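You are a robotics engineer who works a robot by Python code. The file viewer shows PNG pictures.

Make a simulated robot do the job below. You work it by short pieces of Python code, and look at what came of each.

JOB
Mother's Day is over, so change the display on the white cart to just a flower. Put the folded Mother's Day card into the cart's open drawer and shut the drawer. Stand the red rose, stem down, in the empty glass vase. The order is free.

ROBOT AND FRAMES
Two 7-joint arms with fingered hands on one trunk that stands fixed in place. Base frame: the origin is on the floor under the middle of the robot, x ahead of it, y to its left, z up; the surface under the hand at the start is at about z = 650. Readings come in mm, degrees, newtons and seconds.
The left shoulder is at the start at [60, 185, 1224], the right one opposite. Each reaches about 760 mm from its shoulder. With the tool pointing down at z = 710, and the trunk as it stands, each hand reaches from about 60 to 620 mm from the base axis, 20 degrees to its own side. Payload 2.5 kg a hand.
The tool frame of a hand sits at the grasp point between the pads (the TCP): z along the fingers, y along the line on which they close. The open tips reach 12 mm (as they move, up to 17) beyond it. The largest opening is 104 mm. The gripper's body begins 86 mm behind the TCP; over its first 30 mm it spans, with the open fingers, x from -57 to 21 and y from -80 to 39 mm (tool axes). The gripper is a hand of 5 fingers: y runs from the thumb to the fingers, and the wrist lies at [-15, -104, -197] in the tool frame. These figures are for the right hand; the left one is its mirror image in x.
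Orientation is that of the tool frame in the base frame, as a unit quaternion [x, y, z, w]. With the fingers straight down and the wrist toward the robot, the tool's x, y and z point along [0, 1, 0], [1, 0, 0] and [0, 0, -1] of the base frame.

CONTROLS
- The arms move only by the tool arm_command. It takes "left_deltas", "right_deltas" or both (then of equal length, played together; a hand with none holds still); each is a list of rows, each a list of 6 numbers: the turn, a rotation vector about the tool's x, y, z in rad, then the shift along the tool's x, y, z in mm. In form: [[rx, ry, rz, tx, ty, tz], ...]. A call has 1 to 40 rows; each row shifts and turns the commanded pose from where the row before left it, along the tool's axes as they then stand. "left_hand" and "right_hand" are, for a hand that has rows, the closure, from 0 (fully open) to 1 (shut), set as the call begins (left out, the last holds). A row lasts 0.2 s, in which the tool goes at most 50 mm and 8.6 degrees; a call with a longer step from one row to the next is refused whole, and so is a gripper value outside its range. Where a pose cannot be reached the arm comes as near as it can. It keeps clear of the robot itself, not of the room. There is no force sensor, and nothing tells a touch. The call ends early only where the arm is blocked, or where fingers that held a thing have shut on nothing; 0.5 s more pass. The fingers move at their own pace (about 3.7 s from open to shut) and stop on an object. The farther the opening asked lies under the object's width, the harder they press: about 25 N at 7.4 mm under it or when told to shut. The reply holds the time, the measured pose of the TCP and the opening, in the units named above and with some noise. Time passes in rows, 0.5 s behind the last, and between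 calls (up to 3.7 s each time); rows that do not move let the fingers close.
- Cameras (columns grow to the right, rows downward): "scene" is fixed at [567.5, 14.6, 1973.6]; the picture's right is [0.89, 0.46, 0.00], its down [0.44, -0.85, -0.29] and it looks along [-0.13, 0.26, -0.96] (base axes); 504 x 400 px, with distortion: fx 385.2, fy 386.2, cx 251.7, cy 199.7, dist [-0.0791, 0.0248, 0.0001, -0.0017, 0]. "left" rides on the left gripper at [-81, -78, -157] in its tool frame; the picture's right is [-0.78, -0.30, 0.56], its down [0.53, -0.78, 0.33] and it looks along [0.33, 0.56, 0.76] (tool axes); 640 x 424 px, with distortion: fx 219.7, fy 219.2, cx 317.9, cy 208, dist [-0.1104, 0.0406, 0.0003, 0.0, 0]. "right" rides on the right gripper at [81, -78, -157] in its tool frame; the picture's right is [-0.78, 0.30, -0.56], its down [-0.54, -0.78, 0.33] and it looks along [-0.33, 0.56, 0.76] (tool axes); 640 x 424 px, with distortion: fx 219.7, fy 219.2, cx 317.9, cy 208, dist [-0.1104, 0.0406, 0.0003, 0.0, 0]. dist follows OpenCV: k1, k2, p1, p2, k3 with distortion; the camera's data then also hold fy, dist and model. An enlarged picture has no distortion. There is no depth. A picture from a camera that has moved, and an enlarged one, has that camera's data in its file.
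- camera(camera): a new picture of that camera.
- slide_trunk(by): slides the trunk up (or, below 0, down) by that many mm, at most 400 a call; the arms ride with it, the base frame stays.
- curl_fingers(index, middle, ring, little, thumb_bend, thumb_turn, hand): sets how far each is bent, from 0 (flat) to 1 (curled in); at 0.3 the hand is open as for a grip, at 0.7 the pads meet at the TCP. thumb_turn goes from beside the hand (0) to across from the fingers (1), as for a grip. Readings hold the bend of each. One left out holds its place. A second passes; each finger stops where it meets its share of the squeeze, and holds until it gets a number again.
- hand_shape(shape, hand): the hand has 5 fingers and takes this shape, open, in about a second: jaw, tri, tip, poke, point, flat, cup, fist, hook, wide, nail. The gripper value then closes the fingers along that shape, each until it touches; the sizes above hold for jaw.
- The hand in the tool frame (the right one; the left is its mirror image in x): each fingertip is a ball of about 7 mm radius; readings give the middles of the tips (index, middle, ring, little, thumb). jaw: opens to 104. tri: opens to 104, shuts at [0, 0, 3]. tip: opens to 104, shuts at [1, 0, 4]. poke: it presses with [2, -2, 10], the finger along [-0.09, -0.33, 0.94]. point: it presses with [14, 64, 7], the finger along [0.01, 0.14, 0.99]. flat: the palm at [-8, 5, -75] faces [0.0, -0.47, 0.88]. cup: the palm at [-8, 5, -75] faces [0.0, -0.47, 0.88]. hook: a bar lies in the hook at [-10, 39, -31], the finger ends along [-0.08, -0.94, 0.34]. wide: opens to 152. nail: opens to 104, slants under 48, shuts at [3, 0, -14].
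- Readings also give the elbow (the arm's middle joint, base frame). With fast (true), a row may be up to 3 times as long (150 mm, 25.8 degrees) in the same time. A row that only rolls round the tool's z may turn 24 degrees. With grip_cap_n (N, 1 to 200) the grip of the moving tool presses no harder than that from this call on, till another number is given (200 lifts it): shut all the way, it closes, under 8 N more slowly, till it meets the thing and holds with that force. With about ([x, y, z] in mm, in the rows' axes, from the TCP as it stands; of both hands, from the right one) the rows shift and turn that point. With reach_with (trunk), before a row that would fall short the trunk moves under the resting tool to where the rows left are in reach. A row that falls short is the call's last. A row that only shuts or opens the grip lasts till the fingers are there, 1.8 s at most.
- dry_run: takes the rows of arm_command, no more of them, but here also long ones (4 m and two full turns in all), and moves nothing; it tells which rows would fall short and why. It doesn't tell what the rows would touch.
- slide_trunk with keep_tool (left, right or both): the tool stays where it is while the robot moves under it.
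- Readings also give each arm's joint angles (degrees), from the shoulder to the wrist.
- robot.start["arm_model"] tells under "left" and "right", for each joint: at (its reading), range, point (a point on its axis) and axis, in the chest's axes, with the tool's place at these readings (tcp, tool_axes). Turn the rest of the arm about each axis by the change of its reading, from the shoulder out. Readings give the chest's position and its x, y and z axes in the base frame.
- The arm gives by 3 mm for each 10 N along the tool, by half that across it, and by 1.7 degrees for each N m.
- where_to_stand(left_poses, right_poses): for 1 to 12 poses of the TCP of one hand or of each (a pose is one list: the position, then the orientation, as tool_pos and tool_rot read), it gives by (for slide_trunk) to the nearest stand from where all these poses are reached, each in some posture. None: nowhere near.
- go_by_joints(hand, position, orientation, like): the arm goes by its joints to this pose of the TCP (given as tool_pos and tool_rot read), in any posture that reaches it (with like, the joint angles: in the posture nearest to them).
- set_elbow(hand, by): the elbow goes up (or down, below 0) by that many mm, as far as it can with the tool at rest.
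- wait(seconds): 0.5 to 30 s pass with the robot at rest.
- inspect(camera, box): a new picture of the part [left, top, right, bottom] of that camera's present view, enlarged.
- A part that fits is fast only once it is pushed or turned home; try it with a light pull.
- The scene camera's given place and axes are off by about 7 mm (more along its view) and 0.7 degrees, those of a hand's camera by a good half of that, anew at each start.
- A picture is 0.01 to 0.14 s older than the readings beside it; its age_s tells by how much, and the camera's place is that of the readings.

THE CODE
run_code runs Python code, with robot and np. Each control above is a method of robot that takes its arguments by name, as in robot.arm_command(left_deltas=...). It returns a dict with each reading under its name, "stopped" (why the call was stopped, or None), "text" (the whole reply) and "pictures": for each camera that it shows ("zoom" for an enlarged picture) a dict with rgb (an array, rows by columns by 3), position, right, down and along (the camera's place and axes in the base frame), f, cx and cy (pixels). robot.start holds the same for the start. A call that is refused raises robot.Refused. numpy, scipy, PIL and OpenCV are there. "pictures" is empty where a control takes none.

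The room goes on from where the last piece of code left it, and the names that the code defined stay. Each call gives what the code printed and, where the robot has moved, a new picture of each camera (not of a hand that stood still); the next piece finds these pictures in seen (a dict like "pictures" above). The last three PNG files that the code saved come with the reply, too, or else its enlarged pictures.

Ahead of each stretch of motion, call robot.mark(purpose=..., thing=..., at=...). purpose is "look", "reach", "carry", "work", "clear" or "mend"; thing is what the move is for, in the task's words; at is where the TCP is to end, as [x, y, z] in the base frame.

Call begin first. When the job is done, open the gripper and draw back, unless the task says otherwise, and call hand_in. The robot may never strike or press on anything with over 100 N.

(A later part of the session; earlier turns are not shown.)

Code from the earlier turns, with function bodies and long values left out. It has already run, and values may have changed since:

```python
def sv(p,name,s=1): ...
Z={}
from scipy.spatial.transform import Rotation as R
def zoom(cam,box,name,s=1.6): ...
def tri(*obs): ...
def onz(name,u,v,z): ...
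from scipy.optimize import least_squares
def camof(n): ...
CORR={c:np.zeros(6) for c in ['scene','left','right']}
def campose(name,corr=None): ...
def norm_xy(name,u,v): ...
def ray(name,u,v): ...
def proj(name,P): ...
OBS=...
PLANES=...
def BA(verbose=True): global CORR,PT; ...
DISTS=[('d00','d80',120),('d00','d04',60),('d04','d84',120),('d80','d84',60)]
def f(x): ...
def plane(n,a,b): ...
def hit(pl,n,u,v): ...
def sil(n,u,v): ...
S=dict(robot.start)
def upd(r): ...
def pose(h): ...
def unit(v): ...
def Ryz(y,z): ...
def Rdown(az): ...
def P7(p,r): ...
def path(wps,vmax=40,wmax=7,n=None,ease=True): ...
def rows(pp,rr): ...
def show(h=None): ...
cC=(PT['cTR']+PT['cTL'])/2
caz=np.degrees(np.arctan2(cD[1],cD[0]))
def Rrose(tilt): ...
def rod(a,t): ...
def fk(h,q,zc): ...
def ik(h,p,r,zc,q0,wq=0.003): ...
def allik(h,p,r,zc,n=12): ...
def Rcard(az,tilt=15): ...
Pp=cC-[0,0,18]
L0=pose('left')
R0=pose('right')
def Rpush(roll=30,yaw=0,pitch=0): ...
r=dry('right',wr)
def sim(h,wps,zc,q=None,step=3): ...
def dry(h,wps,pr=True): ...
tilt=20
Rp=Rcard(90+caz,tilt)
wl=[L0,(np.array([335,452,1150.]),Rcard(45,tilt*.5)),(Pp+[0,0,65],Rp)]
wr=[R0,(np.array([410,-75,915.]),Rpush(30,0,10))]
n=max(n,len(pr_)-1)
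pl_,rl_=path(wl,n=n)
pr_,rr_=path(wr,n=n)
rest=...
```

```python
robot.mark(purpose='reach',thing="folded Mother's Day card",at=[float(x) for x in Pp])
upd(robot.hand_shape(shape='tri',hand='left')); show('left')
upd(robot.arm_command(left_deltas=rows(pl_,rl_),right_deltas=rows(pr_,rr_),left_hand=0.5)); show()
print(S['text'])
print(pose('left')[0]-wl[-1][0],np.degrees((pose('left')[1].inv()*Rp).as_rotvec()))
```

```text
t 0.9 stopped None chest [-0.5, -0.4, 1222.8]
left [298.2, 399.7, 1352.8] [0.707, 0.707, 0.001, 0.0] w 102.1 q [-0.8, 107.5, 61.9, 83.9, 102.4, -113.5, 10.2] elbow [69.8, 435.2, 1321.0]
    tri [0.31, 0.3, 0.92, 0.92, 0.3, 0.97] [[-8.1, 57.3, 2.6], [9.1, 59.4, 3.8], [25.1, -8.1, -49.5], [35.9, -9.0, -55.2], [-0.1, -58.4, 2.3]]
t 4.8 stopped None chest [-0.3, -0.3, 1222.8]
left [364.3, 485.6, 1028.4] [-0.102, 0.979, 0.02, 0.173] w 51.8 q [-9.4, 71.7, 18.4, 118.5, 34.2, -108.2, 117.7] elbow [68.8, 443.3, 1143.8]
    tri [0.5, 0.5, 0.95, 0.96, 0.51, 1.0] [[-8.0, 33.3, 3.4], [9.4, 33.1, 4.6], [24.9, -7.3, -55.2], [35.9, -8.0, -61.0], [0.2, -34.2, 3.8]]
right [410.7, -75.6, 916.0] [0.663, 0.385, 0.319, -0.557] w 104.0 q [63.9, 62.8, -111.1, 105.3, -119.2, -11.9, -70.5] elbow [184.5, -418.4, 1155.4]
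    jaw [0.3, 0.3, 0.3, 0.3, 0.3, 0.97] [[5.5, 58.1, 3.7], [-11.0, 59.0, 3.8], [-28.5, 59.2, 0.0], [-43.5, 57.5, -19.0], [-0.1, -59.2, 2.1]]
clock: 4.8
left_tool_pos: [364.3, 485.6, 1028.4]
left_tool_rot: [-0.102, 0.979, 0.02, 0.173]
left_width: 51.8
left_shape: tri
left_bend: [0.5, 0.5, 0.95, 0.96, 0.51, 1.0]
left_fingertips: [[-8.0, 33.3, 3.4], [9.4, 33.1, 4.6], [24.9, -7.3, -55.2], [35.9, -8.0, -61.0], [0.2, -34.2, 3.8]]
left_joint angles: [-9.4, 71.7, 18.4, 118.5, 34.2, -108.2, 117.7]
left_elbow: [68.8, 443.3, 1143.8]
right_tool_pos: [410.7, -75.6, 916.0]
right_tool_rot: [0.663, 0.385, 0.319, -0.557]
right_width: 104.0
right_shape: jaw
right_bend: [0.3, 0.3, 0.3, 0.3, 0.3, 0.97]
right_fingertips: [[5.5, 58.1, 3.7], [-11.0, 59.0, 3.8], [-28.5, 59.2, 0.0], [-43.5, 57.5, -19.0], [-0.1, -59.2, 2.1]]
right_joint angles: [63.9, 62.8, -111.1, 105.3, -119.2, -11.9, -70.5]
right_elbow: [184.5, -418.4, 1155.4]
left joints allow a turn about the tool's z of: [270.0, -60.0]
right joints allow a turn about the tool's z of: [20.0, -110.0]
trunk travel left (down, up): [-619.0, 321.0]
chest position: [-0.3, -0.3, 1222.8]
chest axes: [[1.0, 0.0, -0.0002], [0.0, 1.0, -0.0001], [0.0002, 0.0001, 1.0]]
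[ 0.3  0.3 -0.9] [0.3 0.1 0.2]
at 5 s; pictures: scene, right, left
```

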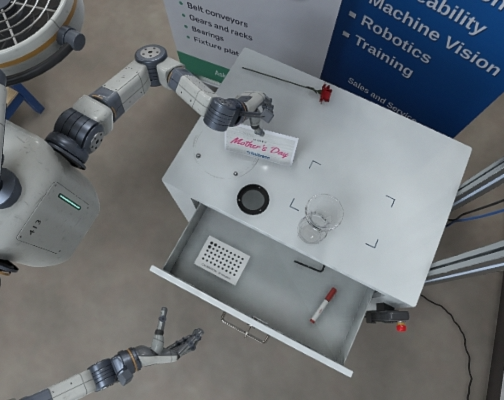

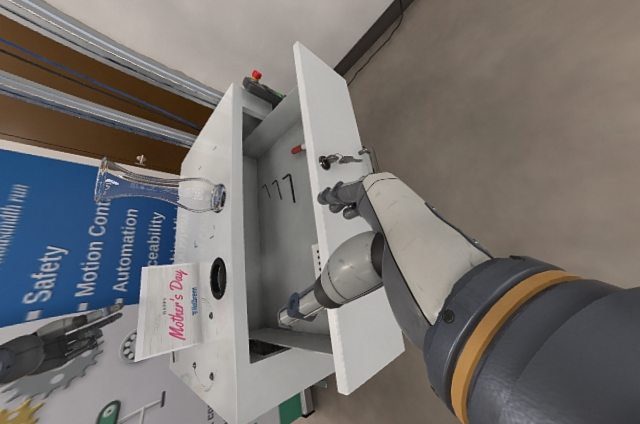

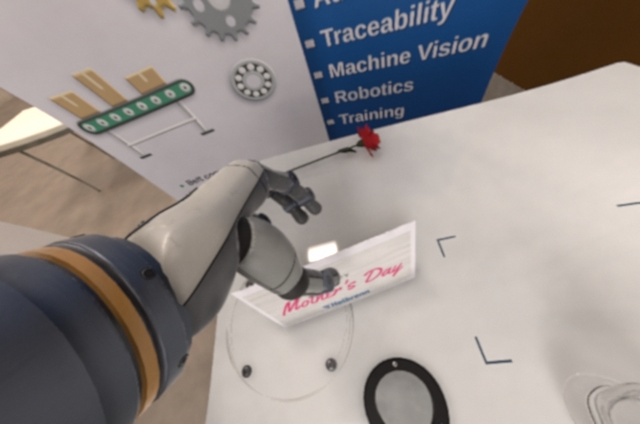

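```python
zoom('left',[220,205,530,410],'l5',1.8)
zoom('left',[285,110,395,180],'l_rose',1.8)
zoom('right',[85,140,235,235],'r_vase',1.8)
for n in ['mA','mB','g1','sc1','sc3','cTR','cTL','cBR','cBL']: print(n,proj('l5',PT[n]))
```

```text
mA [812.6 131.9]
mB [1024.4  603.8]
g1 [669.6 594.5]
sc1 [429.4 592.9]
sc3 [114.  623.4]
cTR [735.   60.5]
cTL [ 75.  325.7]
cBR [729.8 264.9]
cBL [261.8 444.9]
at 5 s; pictures: l5.png, l_rose.png, r_vase.png
```

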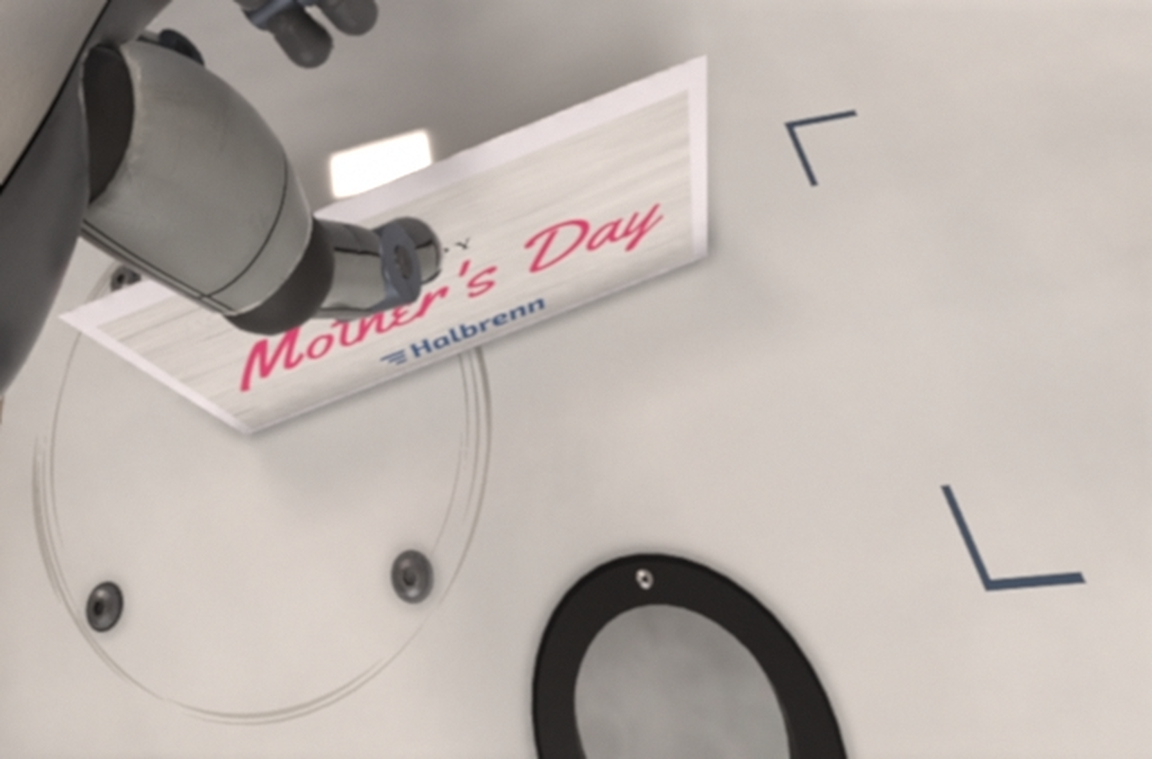

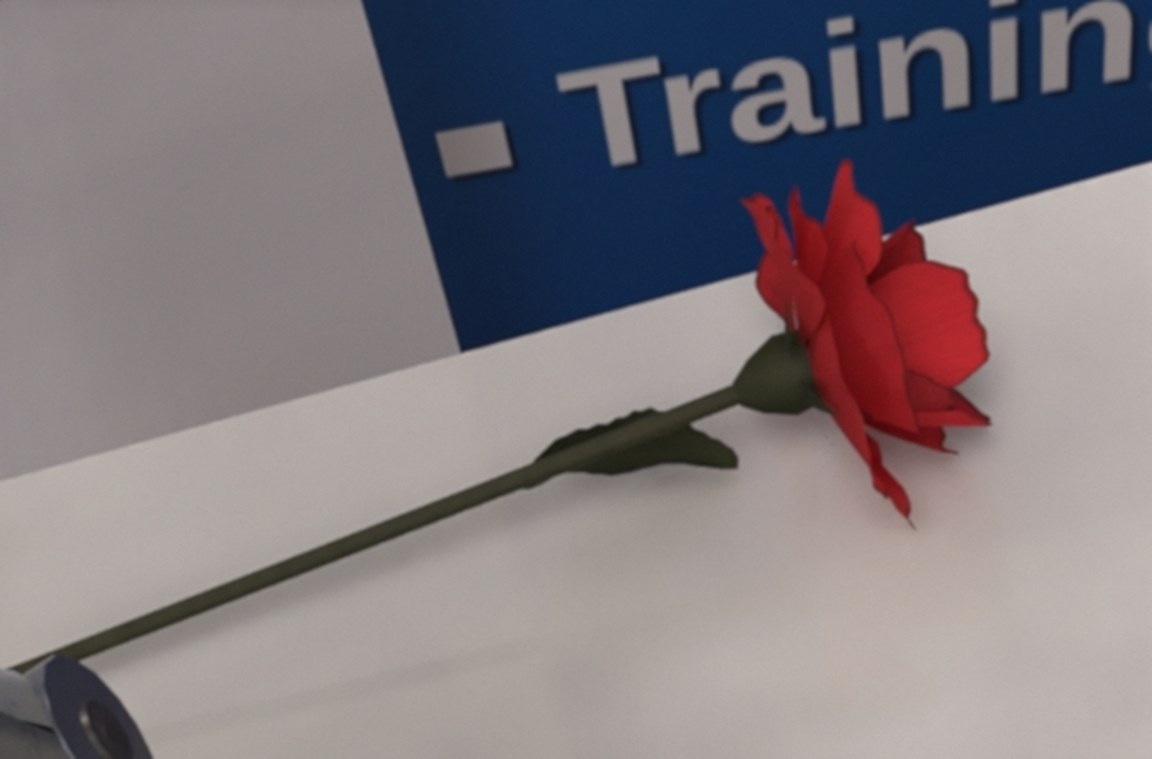

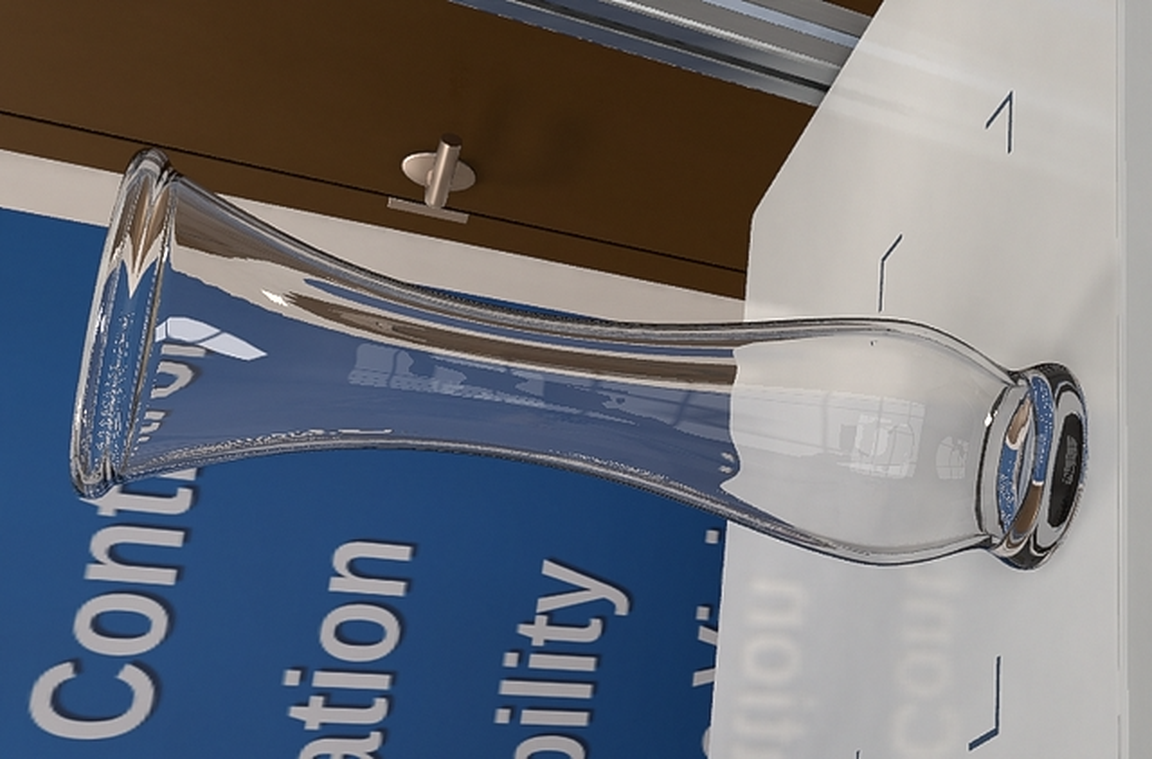

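```python
zoom('right',[90,240,370,410],'r4',1.8)
zoom('right',[215,30,400,215],'r5',1.8)
zoom('scene',[235,55,340,115],'s_rose2',2)
for n in ['cTR','cTL','cBR','cBL','frL','calA','calD']: print(n,proj('r4',PT[n]))
for n in ['frR','topFR']: print(n,proj('r5',PT[n]))
```

```text
cTR [222.  141.7]
cTL [180.9 538.1]
cBR [469.8 114. ]
cBL [478.8 447.1]
frL [1043.8  643. ]
calA [914.3  40. ]
calD [946.3 291.2]
frR [525.3  61. ]
topFR [277.2 226.4]
at 5 s; pictures: r4.png, r5.png, s_rose2.png
```

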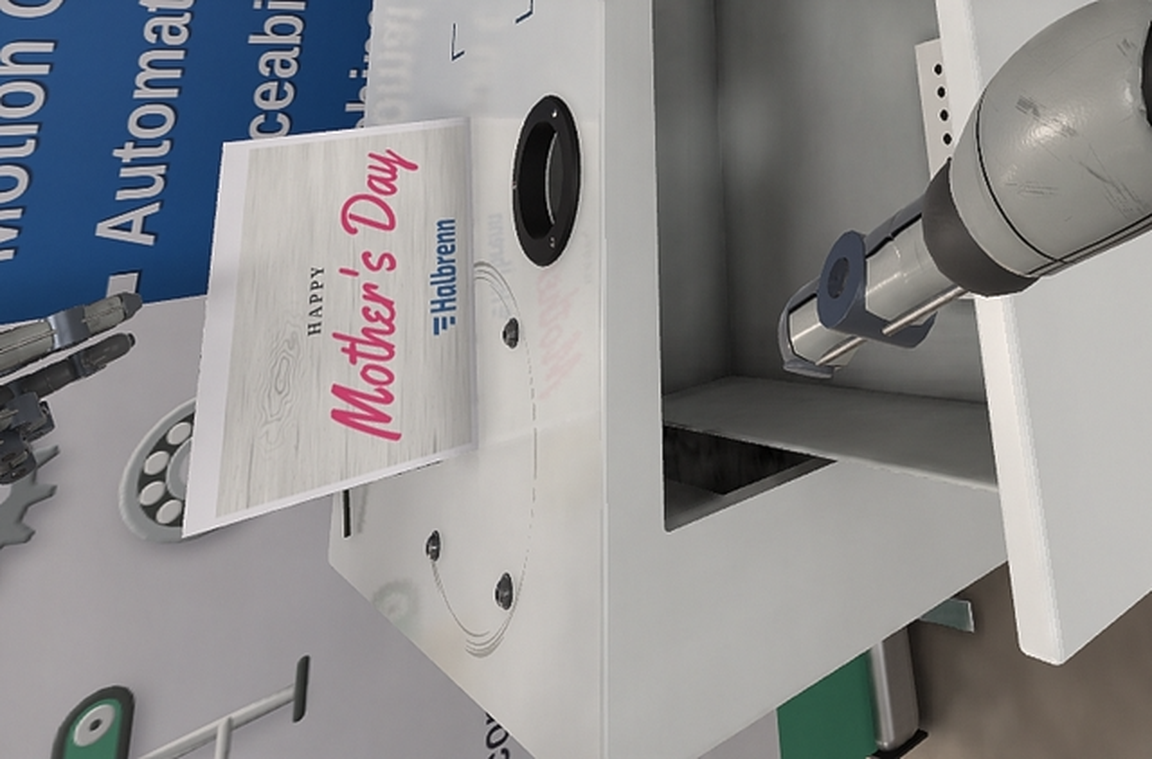

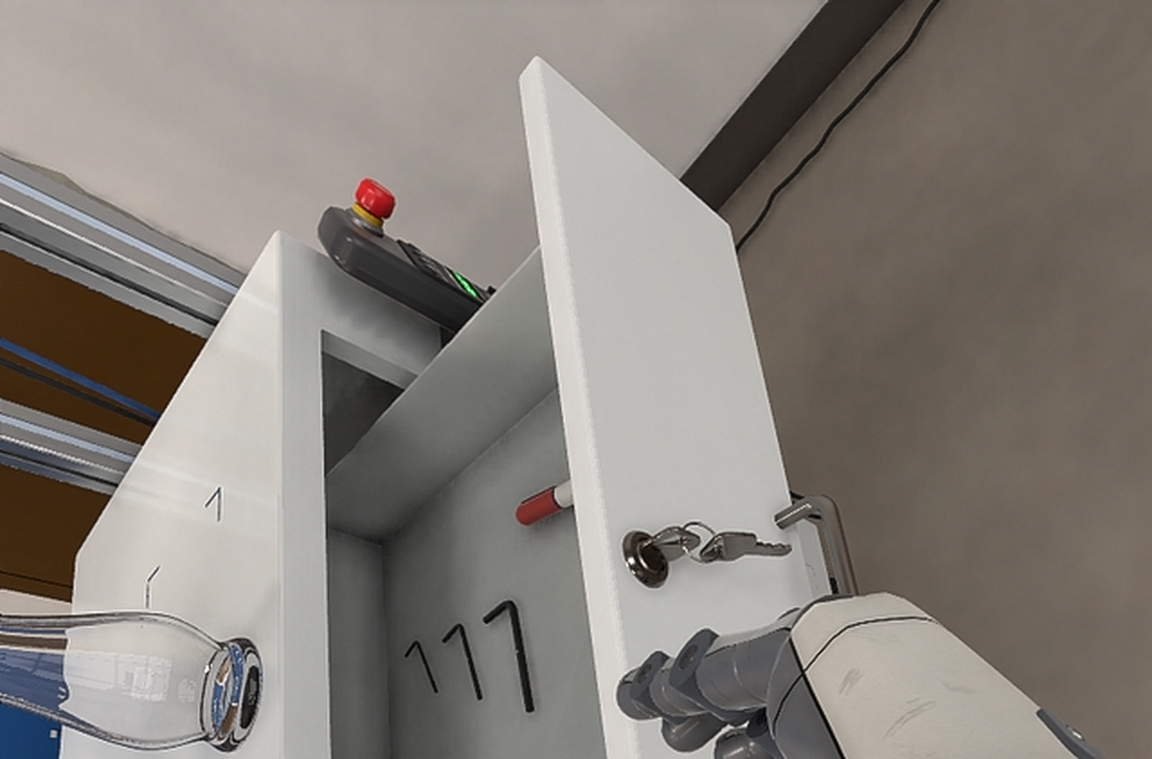

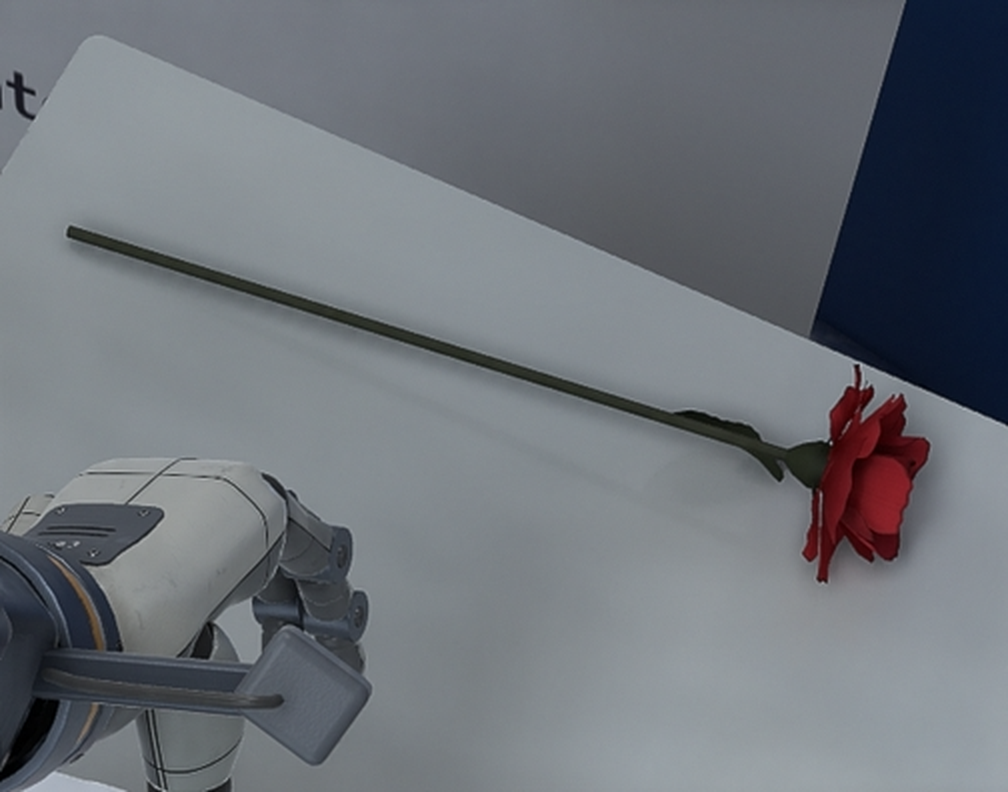

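```python
def add(view,**kw):
    for k,(u,v) in kw.items(): OBS.setdefault(k,[]).append((view,u,v))
add('l5',mA=(790,125),mB=(990,585),g1=(644,579),sc1=(411,576),sc3=(103,607),cTR=(707,55),cTL=(58,318),cBR=(707,256),cBL=(247,434))
add('r4',cTR=(223,143),cTL=(182,537),cBR=(468,117),cBL=(476,448),calA=(915,43),mA=(455,57),sc1=(508,333),sc2=(430,546),sc3=(501,593),g2=(555,114),g3=(552,242),d80=(938,69),opL=(666,532),end=(347,536))
add('r3',opL=(82,571)); add('s_open',opL=(432,279))
add('r_vase',mB=(997,735),mC=(884,260),mD=(1011,93)); add('s2',mD=(713,702)); PLANES[0].append('mD')
add('s_rose2',end=(68,232),cal=(785,456)); add('l_stem',end=(572,532)); add('l_rose',cal=(736,393)); add('s_bloom',cal=(420,377))
add('r5',frR=(528,66))
BA()
```

```text
mA [522.7 525.6 847.9] [0.1 0.5 0.3 0.2 1.2]
mB [522.4 358.7 848.3] [0.  0.1 1.  0.2 0.2 1.6]
mC [800.  526.5 848. ] [0.2 0.2 0.5 0.5]
g1 [412.8 369.3 852.5] [0.2 0.3 0.1 0.3]
g2 [448.9 306.  852.5] [0.3 0.3 0.4 1. ]
g3 [376.2 306.  852.7] [0.2 0.3 0.1 0.3]
sc1 [326.5 376.4 851.5] [0.3 0.1 0.3 0.2 0.3]
sc2 [194.5 508.8 851.6] [0.7 0.3 0.5]
sc3 [194.4 376.  851.5] [0.4 0.2 0.5 0.1]
cTR [463.7 506.6 985.5] [0.4 0.4 0.3 0.3 0.3]
cTL [252.2 462.8 985.3] [0.3 0.3 0.5 0.2]
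cBR [470.  475.8 848.6] [1.  0.2 0.5 0.1 1.4]
cBL [258.7 432.4 848.5] [0.5 0.5 0.  1. ]
calA [470.6 197.3 653.6] [0.5 0.3 0.5 1.1]
calB [470.4  87.5 653.8] [0.4 0.2 0.5]
calC [311.4  87.3 653.7] [0.2 0.2]
calD [311.4 196.6 653.7] [0.1 0. ]
d00 [330.9 177.1 653.7] [0.1 0.1]
d80 [450.9 177.4 653.8] [0.4 0.5 0.5]
d84 [451.  117.3 653.7] [0.3 0.3]
d04 [331.1 117.1 653.7] [0.3 0.2]
pen [749.6  99.4 654.7] [0.5 0.4 0.1]
frR [888.6   9.4 811.5] [0.3 0.3 0.3 0.6]
frL [234.2   8.3 811.5] [0.3 0.4 0.1]
boxR [873.4  21.8 741.4] [1.  0.5 1.8]
boxL [249.3  20.4 741.7] [1.2 0.5 0.8]
topFR [971.  256.1 844. ] [0.1 0.2 0.2]
flR [869.9  25.4 649.9] [1.1 0.9 0.7]
opL [231.5 251.6 815.8] [0.4 0.3 0.2]
end [166.1 728.1 852.8] [0.4 0.5 0.6]
mD [799.8 358.4 848.2] [0. 0.]
cal [435.2 744.3 878.4] [0.3 0.  0.3]
scene [-1.   1.6  9.8] [0.34, 0.23, 0.31]
left [ 2.3  3.2 -4.9] [-0.65, 0.11, 0.05]
right [ 2.8 -2.8 -7.7] [-0.16, 0.03, -0.08]
at 5 s; pictures: none, as the robot has not moved
```

```python
p,r=pose('left')
for t in S['left_fingertips']: print(proj('l5',p+r.apply(t)))
def move(h,wps,hand=None,cap=None,vmax=40,wmax=7,hold=0,check=True,n=None):
    pp,rr=path([pose(h)]+wps,vmax,wmax,n=n); rw=rows(pp,rr)+[[0.]*6]*hold
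    if check:
        t=robot.dry_run(**{h+'_deltas':rw})['text'].split('\n')[0]
        if 'every row' not in t: raise RuntimeError(t)
    kw={h+'_deltas':rw}
    if hand is not None: kw[h+'_hand']=hand
    if cap is not None: kw['grip_cap_n']=cap
    upd(robot.arm_command(**kw)); show(h)
    print('rows',len(rw),'err',pose(h)[0]-wps[-1][0],np.degrees((pose(h)[1].inv()*wps[-1][1]).as_rotvec()))
def grip(h,v,cap=None,n=1):
    kw={h+'_deltas':[[0.]*6]*n,h+'_hand':v}
    if cap is not None: kw['grip_cap_n']=cap
    upd(robot.arm_command(**kw)); show(h)
cC=(PT['cTR']+PT['cTL'])/2; Pp=cC-[0,0,19]
move('left',[(Pp,Rp)],vmax=25)
grip('left',1.0,cap=6)
```

```text
[350.2  18.6]
[306.8  52. ]
[124.9 165.9]
[ 67.5 188.8]
[406.3 260.3]
t 6.2 stopped None chest [-0.5, -0.4, 1222.5]
left [358.6, 484.9, 967.2] [-0.101, 0.98, 0.015, 0.173] w 51.8 q [-16.1, 66.0, 15.1, 117.4, 26.8, -100.4, 120.7] elbow [51.2, 432.7, 1116.9]
    tri [0.5, 0.5, 0.95, 0.96, 0.51, 1.0] [[-8.0, 33.3, 3.4], [9.4, 33.1, 4.6], [24.9, -7.3, -55.2], [35.9, -8.0, -61.0], [0.2, -34.2, 3.8]]
rows 5 err [0.6 0.2 0.8] [-0.3 -0.   0.1]
t 8.7 stopped None chest [-0.6, -0.6, 1222.6]
left [358.4, 485.7, 969.1] [-0.1, 0.98, 0.014, 0.174] w 6.5 q [-16.0, 66.1, 15.3, 117.5, 26.8, -100.5, 120.5] elbow [51.2, 432.7, 1116.9]
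    tri [0.7, 0.69, 0.98, 1.0, 0.67, 1.0] [[-7.5, 6.3, 2.1], [8.1, 9.8, 3.3], [24.9, -6.3, -59.8], [35.5, -7.6, -66.0], [-0.4, -11.3, 2.7]]
at 9 s; pictures: scene, left
```

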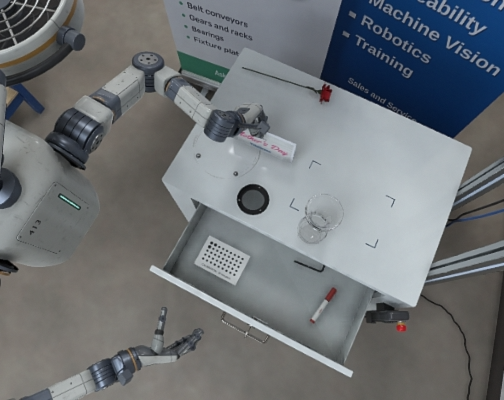

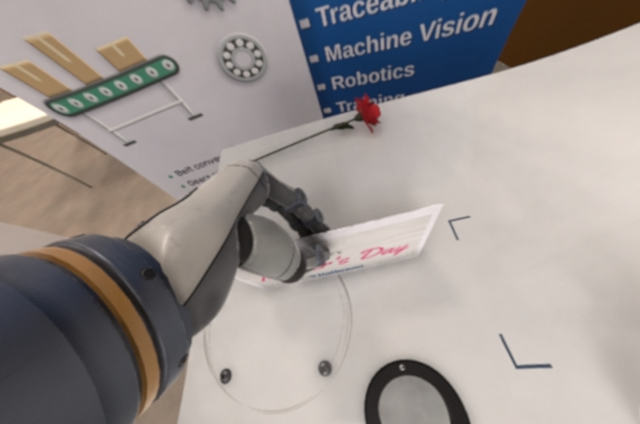

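```python
zoom('left',[230,170,480,320],'l6',1.8)
zoom('right',[90,240,240,380],'r6',1.8)
zoom('scene',[205,90,315,180],'s6',2)
```

```text
at 9 s; pictures: l6.png, r6.png, s6.png
```

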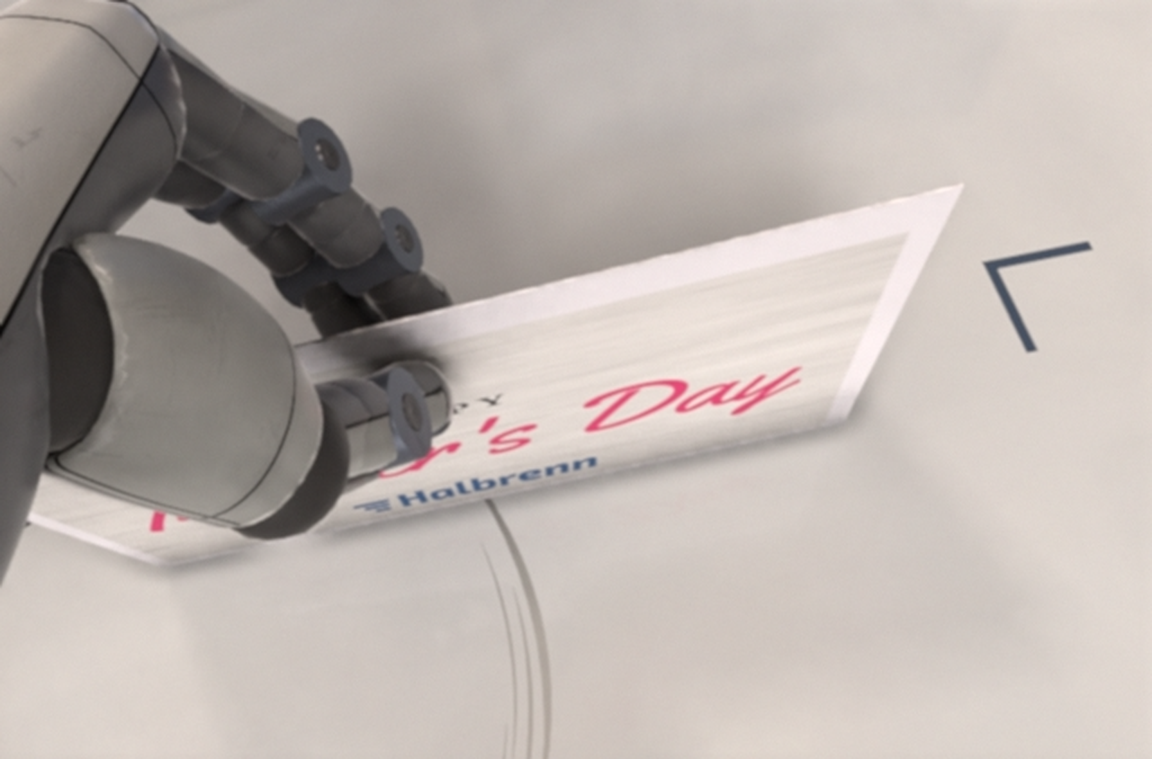

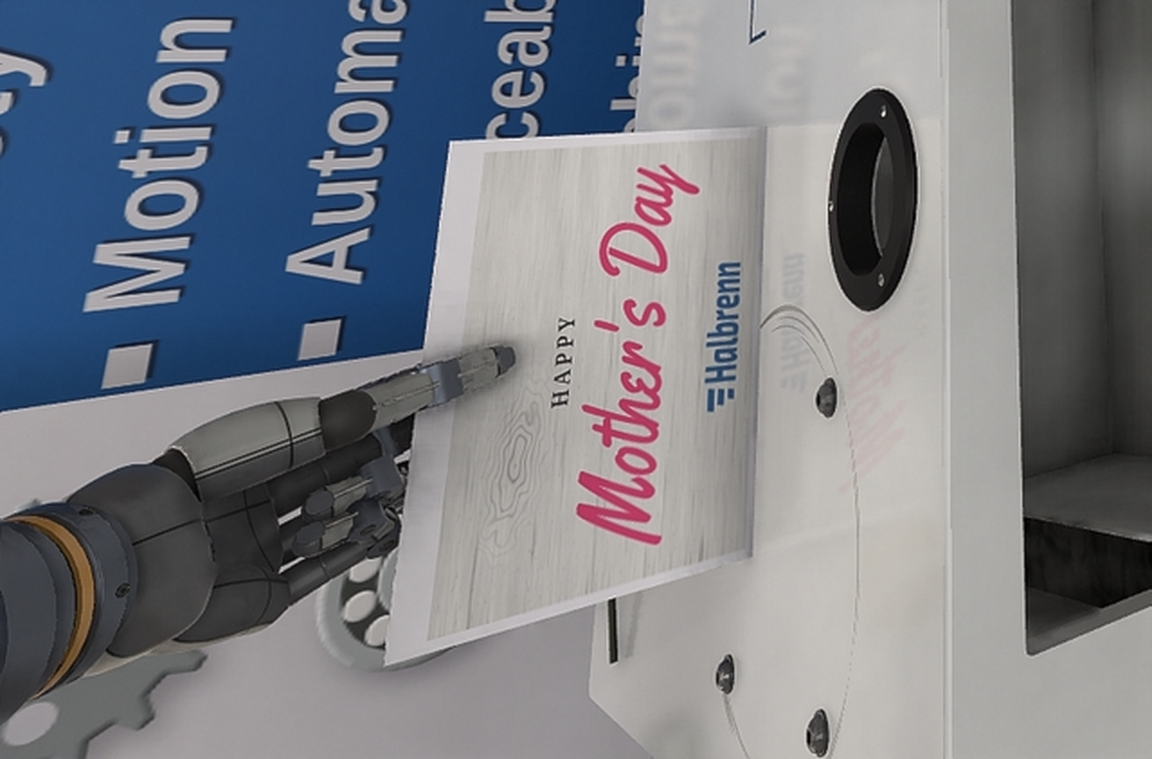

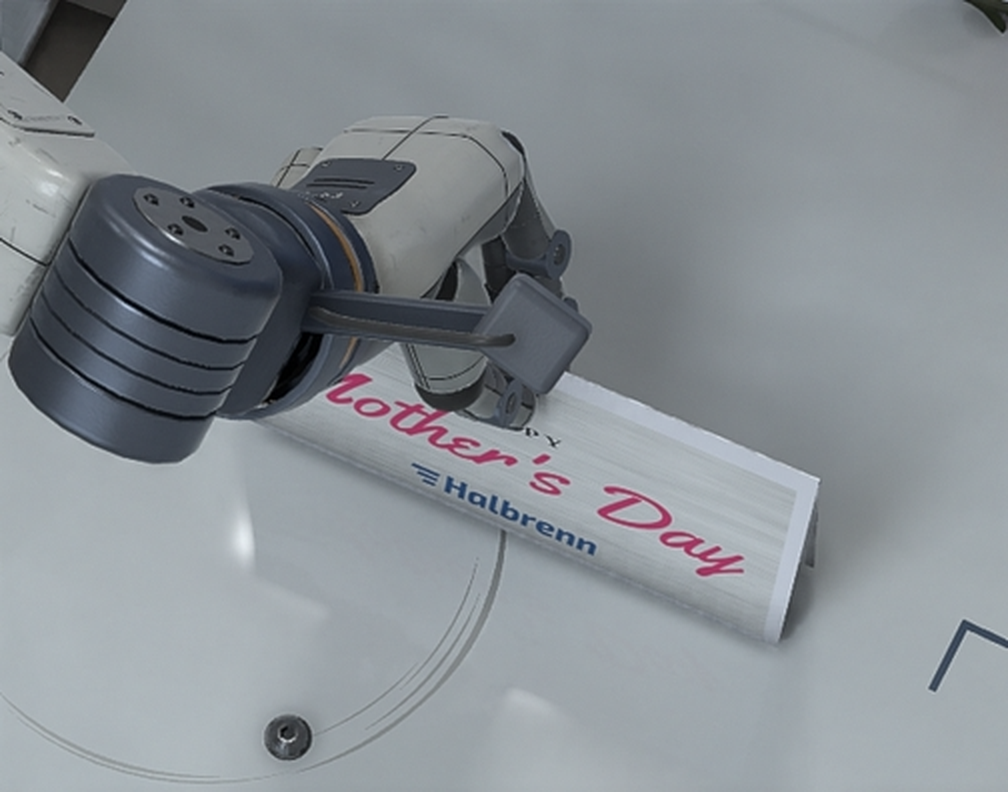

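```python
TR=tri(('l6',964,183),('r6',450,141),('s6',819,480)); BR=tri(('l6',848,421),('r6',766,127),('s6',779,643)); BL=tri(('l6',162,566),('r6',752,557))
TL=tri(('r6',385,666),('l6',20,520))
print(TR,BR,BL,TL,onz('s6',812,566,848))
print('az',np.degrees(np.arctan2(*(BR[0]-BL[0])[1::-1])))
print(proj('l6',PT['mA']))
```

```text
(array([465.8, 485.4, 988.8]), array([0.1, 0.3, 0.2])) (array([465.9, 487.4, 848.9]), array([1.1, 0.9, 1. ])) (array([249.2, 479.2, 848.8]), array([0.5, 0.5])) (array([266.3, 461.6, 981.2]), array([15.9, 15.9])) [463.9 521.3 848. ]
az 2.1713281735960615
[993.5 264.6]
at 9 s; pictures: none, as the robot has not moved
```

```python
robot.mark(purpose='carry',thing="folded Mother's Day card",at=[598,135,771])
move('left',[(np.array([359,478,1000.]),Rp),(np.array([385,330,1005.]),Rcard(96,tilt)),(np.array([455,175,995.]),Rcard(90,tilt)),(np.array([560,137,975.]),Rcard(90,tilt)),(np.array([598,135,950.]),Rcard(90,tilt))],vmax=32)
zoom('left',[230,150,520,340],'l7',1.8)
zoom('scene',[200,200,350,320],'s7',2)
```

```text
t 13.3 stopped None chest [-0.5, -0.5, 1222.3]
left [596.4, 130.6, 946.4] [0.002, 0.985, 0.002, 0.171] w 0.2 q [82.5, 6.6, -99.8, 52.7, 52.7, -94.6, 146.0] elbow [328.2, 197.9, 1185.5]
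    tri [0.71, 0.7, 1.0, 1.0, 0.69, 1.0] [[-7.5, 2.9, 3.3], [9.2, 6.8, 4.4], [25.5, -3.4, -65.4], [37.0, -6.3, -70.7], [-0.2, -8.1, 1.9]]
rows 19 err [-1.6 -4.4 -3.6] [ 0.2 -0.3 -0.3]
at 13 s; pictures: scene, left, l7.png, s7.png
```

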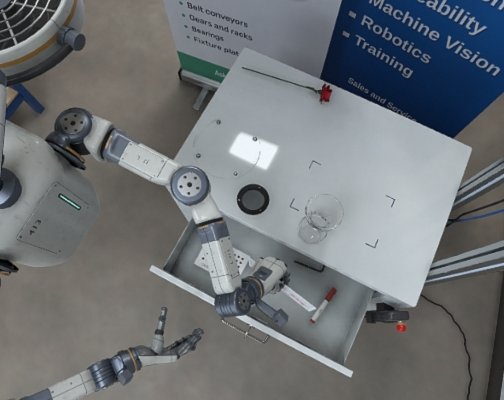

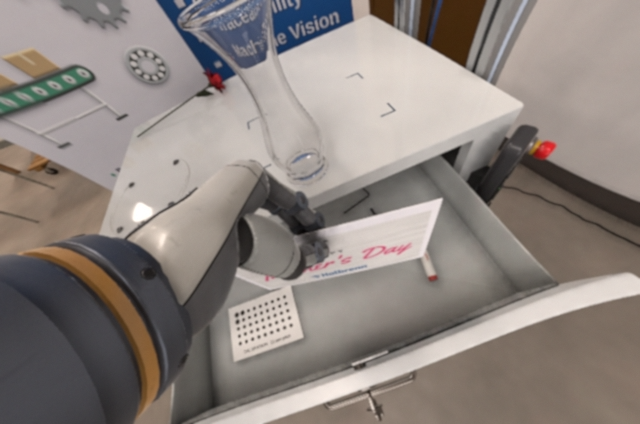

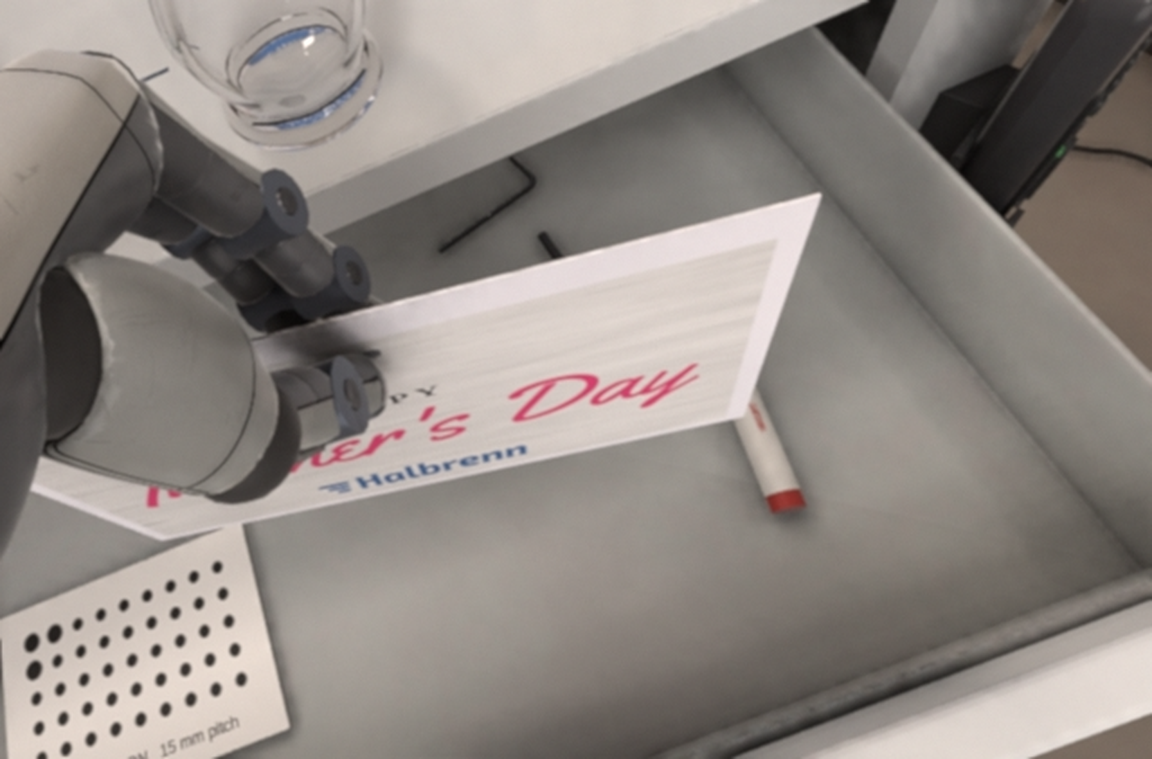

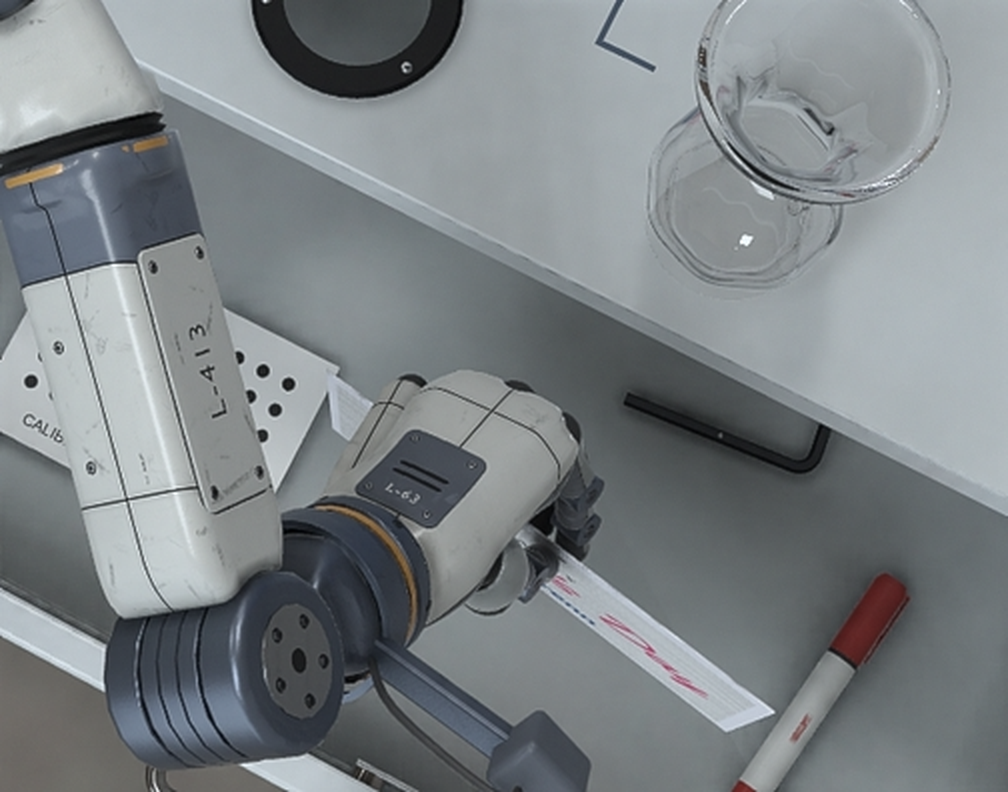

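```python
zoom('right',[170,80,350,260],'r7',1.8)
TR=tri(('l7',822,192),('s7',777,714)); BR=tri(('l7',745,417),('s7',725,731)); BL=tri(('l7',162,541),('s7',332,427))
print(TR,BR,BL)
for P in (TR,BR,BL): print(proj('r7',P[0]))
for n in ['calB','d00','d80','d84']: print(n,proj('l7',PT[n]))
zoom('left',[165,0,420,200],'l8',1.8)
```

```text
(array([702. , 112.9, 966.7]), array([1.2, 1.2])) (array([704.6, 109.3, 825. ]), array([0.5, 0.5])) (array([492.2, 147.2, 825.7]), array([0.4, 0.4]))
[338.3 108.9]
[626.8 225.7]
[608.9 622.7]
calB [294.3 726.3]
d00 [ 38.1 641.6]
d80 [222.6 565.8]
d84 [247.  677.4]
at 13 s; pictures: r7.png, l8.png
```

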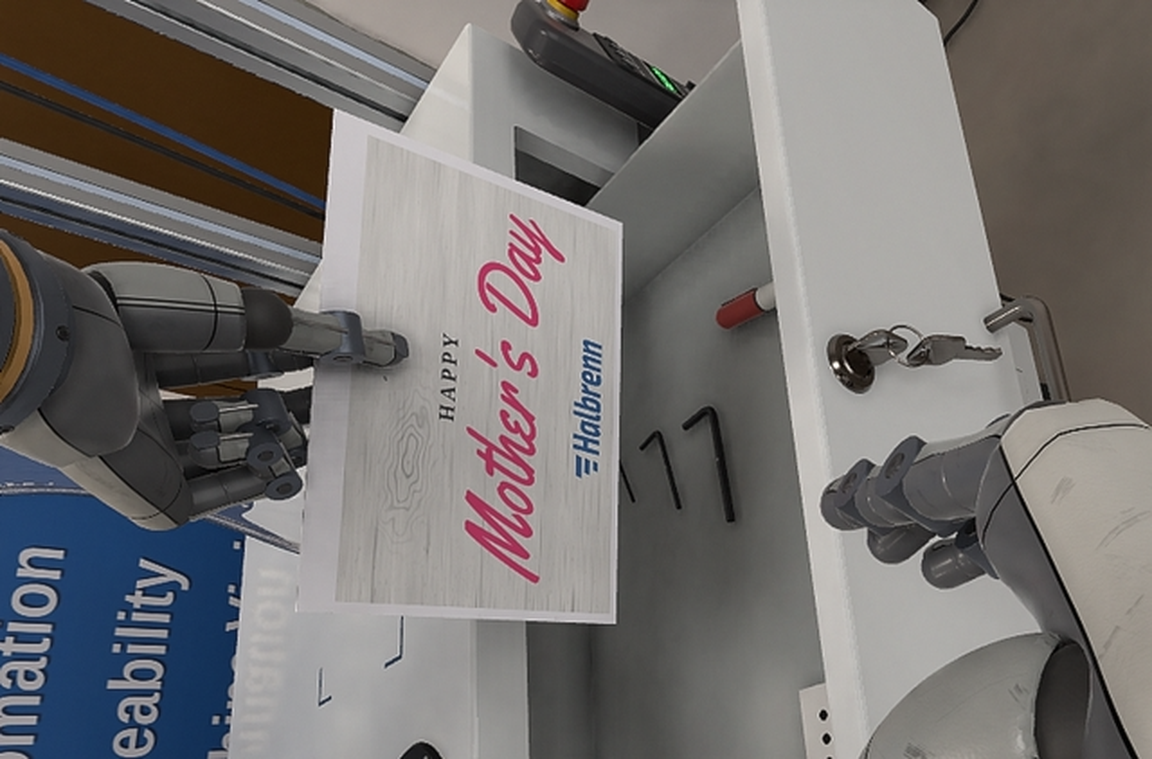

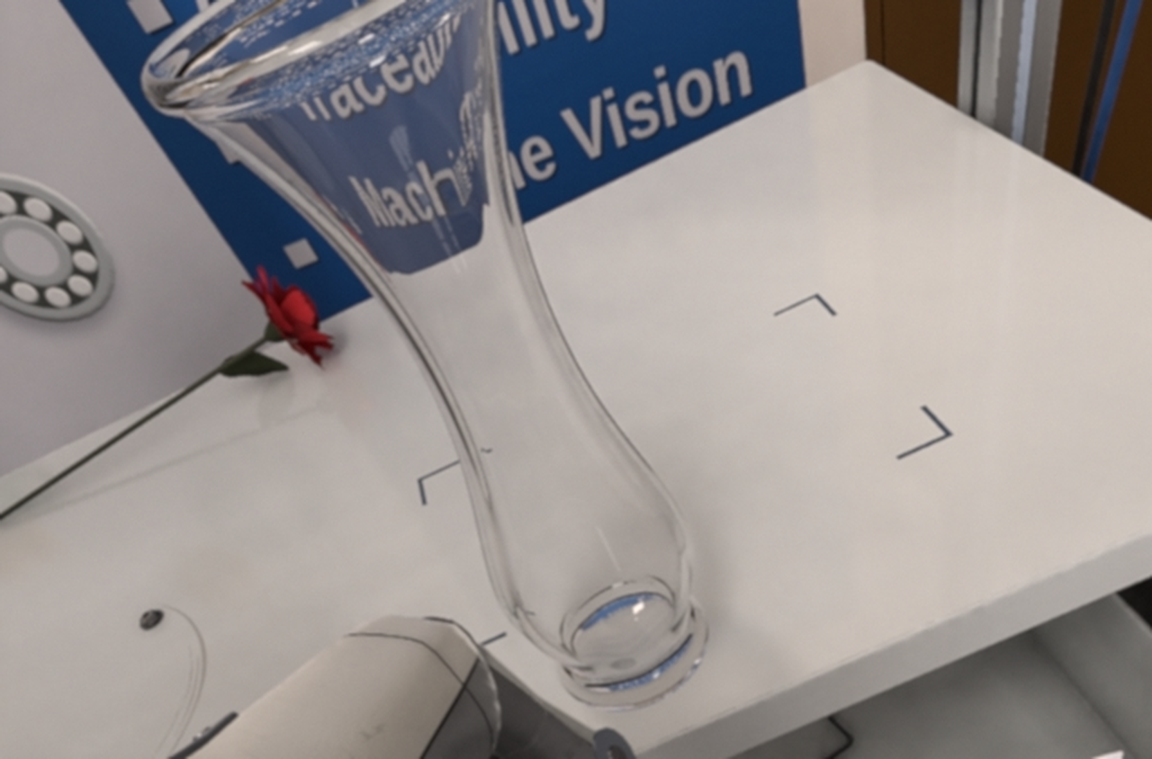

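```python
add('l8',mA=(420,480),mC=(817,295),mD=(950,434),cal=(266,339),sc2=(150,617))
add('l7',calB=(290,728),d00=(32,642),d80=(217,567),d84=(242,679),pen=(786,501),hTR=(822,192),hBR=(745,417),hBL=(162,541))
add('s7',hTR=(777,714),hBR=(725,731),hBL=(332,427)); add('r7',hTR=(334,110),hBR=(623,224),hBL=(615,624))
add('l6',mA=(989,265))
BA()
print(robot.where_to_stand(left_poses=[P7(np.array([596,131,775]),Rcard(90,tilt))])['text'])
```

```text
mA [521.4 524.7 849.1] [0.2 0.3 0.5 0.3 1.2 0.6 0.8]
mB [521.1 358.5 849.5] [0.1 0.2 1.1 0.1 0.4 1.5]
mC [797.5 525.  849. ] [0.2 0.1 0.9 0.5 0.8]
g1 [411.9 369.3 853.7] [0.2 0.2 0.1 0.2]
g2 [447.8 306.  853.7] [0.2 0.2 0.5 0.8]
g3 [375.3 306.2 853.9] [0.1 0.3 0.1 0.3]
sc1 [325.9 376.5 852.8] [0.4 0.2 0.3 0.5 0.2]
sc2 [194.8 509.2 853. ] [ 1.2  0.5  0.3 93.5]
sc3 [194.  376.4 852.7] [0.4 0.3 1.  0.3]
cTR [463.  505.9 986.4] [0.3 0.6 0.5 0.4 0.4]
cTL [252.1 462.8 986.3] [0.2 0.4 0.6 0.2]
cBR [469.1 475.3 849.7] [0.8 0.3 0.4 0.2 1.5]
cBL [258.3 432.5 849.6] [0.5 0.5 0.4 1.2]
calA [468.9 197.5 655.8] [0.6 0.2 0.6 1.5]
calB [468.4  88.  656.1] [0.4 0.1 0.5 0.4]
calC [310.1  88.1 656.1] [0.4 0.3]
calD [310.3 197.  656.1] [0.2 0.2]
d00 [329.3 177.7 656.2] [0.4 0.3 0.5]
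d80 [449.2 177.5 656.1] [0.2 0.5 0.2 0.8]
d84 [449.4 117.6 656.1] [0.1 0.5 0.5]
d04 [329.5 117.7 656.1] [0.7 0.2]
pen [745.9  99.8 658.3] [0.7 0.5 0.1 0.5]
frR [885.    9.7 813. ] [0.4 0.4 0.1 0.8]
frL [233.1   9.6 813.1] [0.5 0.2 0.3]
boxR [869.5  22.3 743.8] [1.  0.6 1.9]
boxL [248.3  21.6 744.1] [1.3 0.6 0.8]
topFR [967.3 255.4 845.7] [0.1 0.1 0.1]
flR [865.9  25.8 652.8] [1.  0.9 0.8]
opL [230.9 252.1 817.2] [0.5 0.4 0.3]
end [166.4 727.  854.7] [0.1 0.7 0.7]
mD [797.  357.6 849.3] [0.3 0.2 0.5]
cal [434.8 742.8 879.1] [0.2 0.5 0.4 0.4]
hTR [699.7 112.8 968.6] [0.2 0.8 0.7]
hBR [702.3 109.  828.8] [0.4 0.3 0.1]
hBL [490.6 148.3 823. ] [0.3 0.4 0.2]
scene [-0.3  1.1 13.1] [0.35, 0.15, 0.42]
left [ 1.6  3.5 -4.4] [-0.63, 0.21, 0.13]
right [ 1.5 -2.1 -7.5] [-0.23, 0.05, -0.03]
by: -200.0
at 13 s; pictures: scene
```

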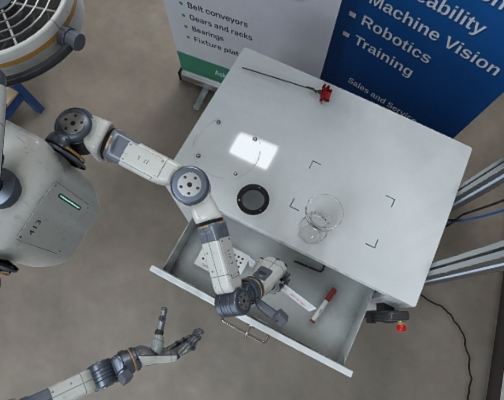

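```python
OBS['sc2']=[o for o in OBS['sc2'] if o[0]!='l8']
VC={}
def campose(name,corr=None,vc=None):
    p=Z[name]; c=(corr or CORR)[camof(name)]+(VC if vc is None else vc).get(name,0)
    if '_M' not in p:
        U,_,Vt=np.linalg.svd(np.stack([p['right'],p['down'],p['along']],1)); p['_M']=U@Vt
    M=p['_M']; a=np.linalg.norm(c[3:])
    return np.array(p['position'])+M@c[:3], M@rod(c[3:]/max(a,1e-15),a)
def BA(verbose=True):
    global CORR,PT,VC
    names=list(OBS); cams=['scene','left','right']
    views=sorted(set(o[0] for n in names for o in OBS[n])); hv=[v for v in views if v[0]!='s']; k0=18+3*len(names)
    x0=np.concatenate([np.concatenate([CORR[c] for c in cams])]+[tri(*OBS[n])[0] for n in names]+[VC.get(v,np.zeros(6)) for v in hv])
    nx={(n,i):norm_xy(*o) for n in names for i,o in enumerate(OBS[n])}
    def res(x,det=False):
        corr={c:x[6*i:6*i+6] for i,c in enumerate(cams)}; vc={v:x[k0+6*i:k0+6*i+6] for i,v in enumerate(hv)}
        P={n:x[18+3*i:21+3*i] for i,n in enumerate(names)}
        cp={v:campose(v,corr,vc) for v in views}; r=[];D={}
        for n in names:
            D[n]=[]
            for i,ob in enumerate(OBS[n]):
                o,M=cp[ob[0]]; d=(P[n]-o)@M
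                e=(d[:2]/d[2]-nx[n,i])*d[2]*d[2]/np.sqrt(d@d)
                r+=list(e/0.5)
                if det: D[n].append(np.linalg.norm(e))
        for pl in PLANES:
            zs=np.array([P[n][2] for n in pl]); r+=list((zs-zs.mean())/0.5)
        for a,b,L in DISTS: r.append((np.linalg.norm(P[a]-P[b])-L)/0.3)
        for c in cams:
            k=1 if c=='scene' else .55
            r+=list(corr[c][:3]/(np.array([5,5,10])*k))+list(corr[c][3:]/np.radians(.5*k))
        for v in hv: r+=list(vc[v][:3]/.5)+list(vc[v][3:]/np.radians(.1))
        return (P,D,corr,vc) if det else np.array(r)
    s6=[1,1,1,.001,.001,.001]
    s=least_squares(res,x0,x_scale=np.concatenate([s6*3,np.ones(3*len(names)),s6*len(hv)]),loss='soft_l1',f_scale=2,max_nfev=12)
    PT,D,CORR,VC=res(s.x,True)
    for n in names:
        if verbose is True or n in verbose or max(D[n])>1.5: print(n,PT[n],np.array(D[n]))
    for c in cams: print(c,CORR[c][:3],np.round(np.degrees(CORR[c][3:]),2).tolist())
BA(['mA','mB','d80','pen','flR','opL','end','cal','hTR','hBR','hBL','frL','frR'])
print(Z['r4']['position'],Z['r7']['position'],Z['r4']['along']*1000,Z['r7']['along']*1000)
```

```text
mA [522.  525.  848.8] [0.1 0.4 0.3 0.1 1.5 0.3 0.2]
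mB [521.5 358.4 849.5] [0.  0.2 0.9 0.2 0.2 1.1]
d80 [449.6 177.7 654.5] [0.2 0.4 0.1 0.3]
pen [747.4  99.6 657.3] [0.7 0.3 0.2 0.4]
frR [886.5   9.5 812.3] [0.3 0.2 0.1 0.1]
frL [233.1   9.3 812.2] [0.5 0.4 0.2]
boxR [871.5  21.9 742.4] [0.8 0.3 1.7]
flR [867.6  25.5 651.8] [1.  0.9 0.7]
opL [230.8 252.2 816.2] [0.4 0.2 0.2]
end [166.8 726.5 854.2] [0.1 0.1 0.1]
cal [435.2 743.3 879. ] [0.3 0.2 0.4 0.2]
hTR [700.7 112.5 968.3] [0.1 0.5 0.5]
hBR [703.6 108.7 827.9] [0.5 0.5 0.1]
hBL [491.4 148.2 822.2] [0.3 0.4 0.2]
scene [-1.4  0.5 11.8] [0.31, 0.22, 0.38]
left [ 2.4  3.5 -4.6] [-0.59, 0.18, 0.12]
right [ 2.3 -2.3 -7.7] [-0.21, 0.03, -0.02]
[ 383.3 -210.9 1049.7] [ 382.9 -210.5 1050.1] [ 310.7  651.  -692.6] [ 310.9  650.3 -693.1]
at 13 s; pictures: none, as the robot has not moved
```

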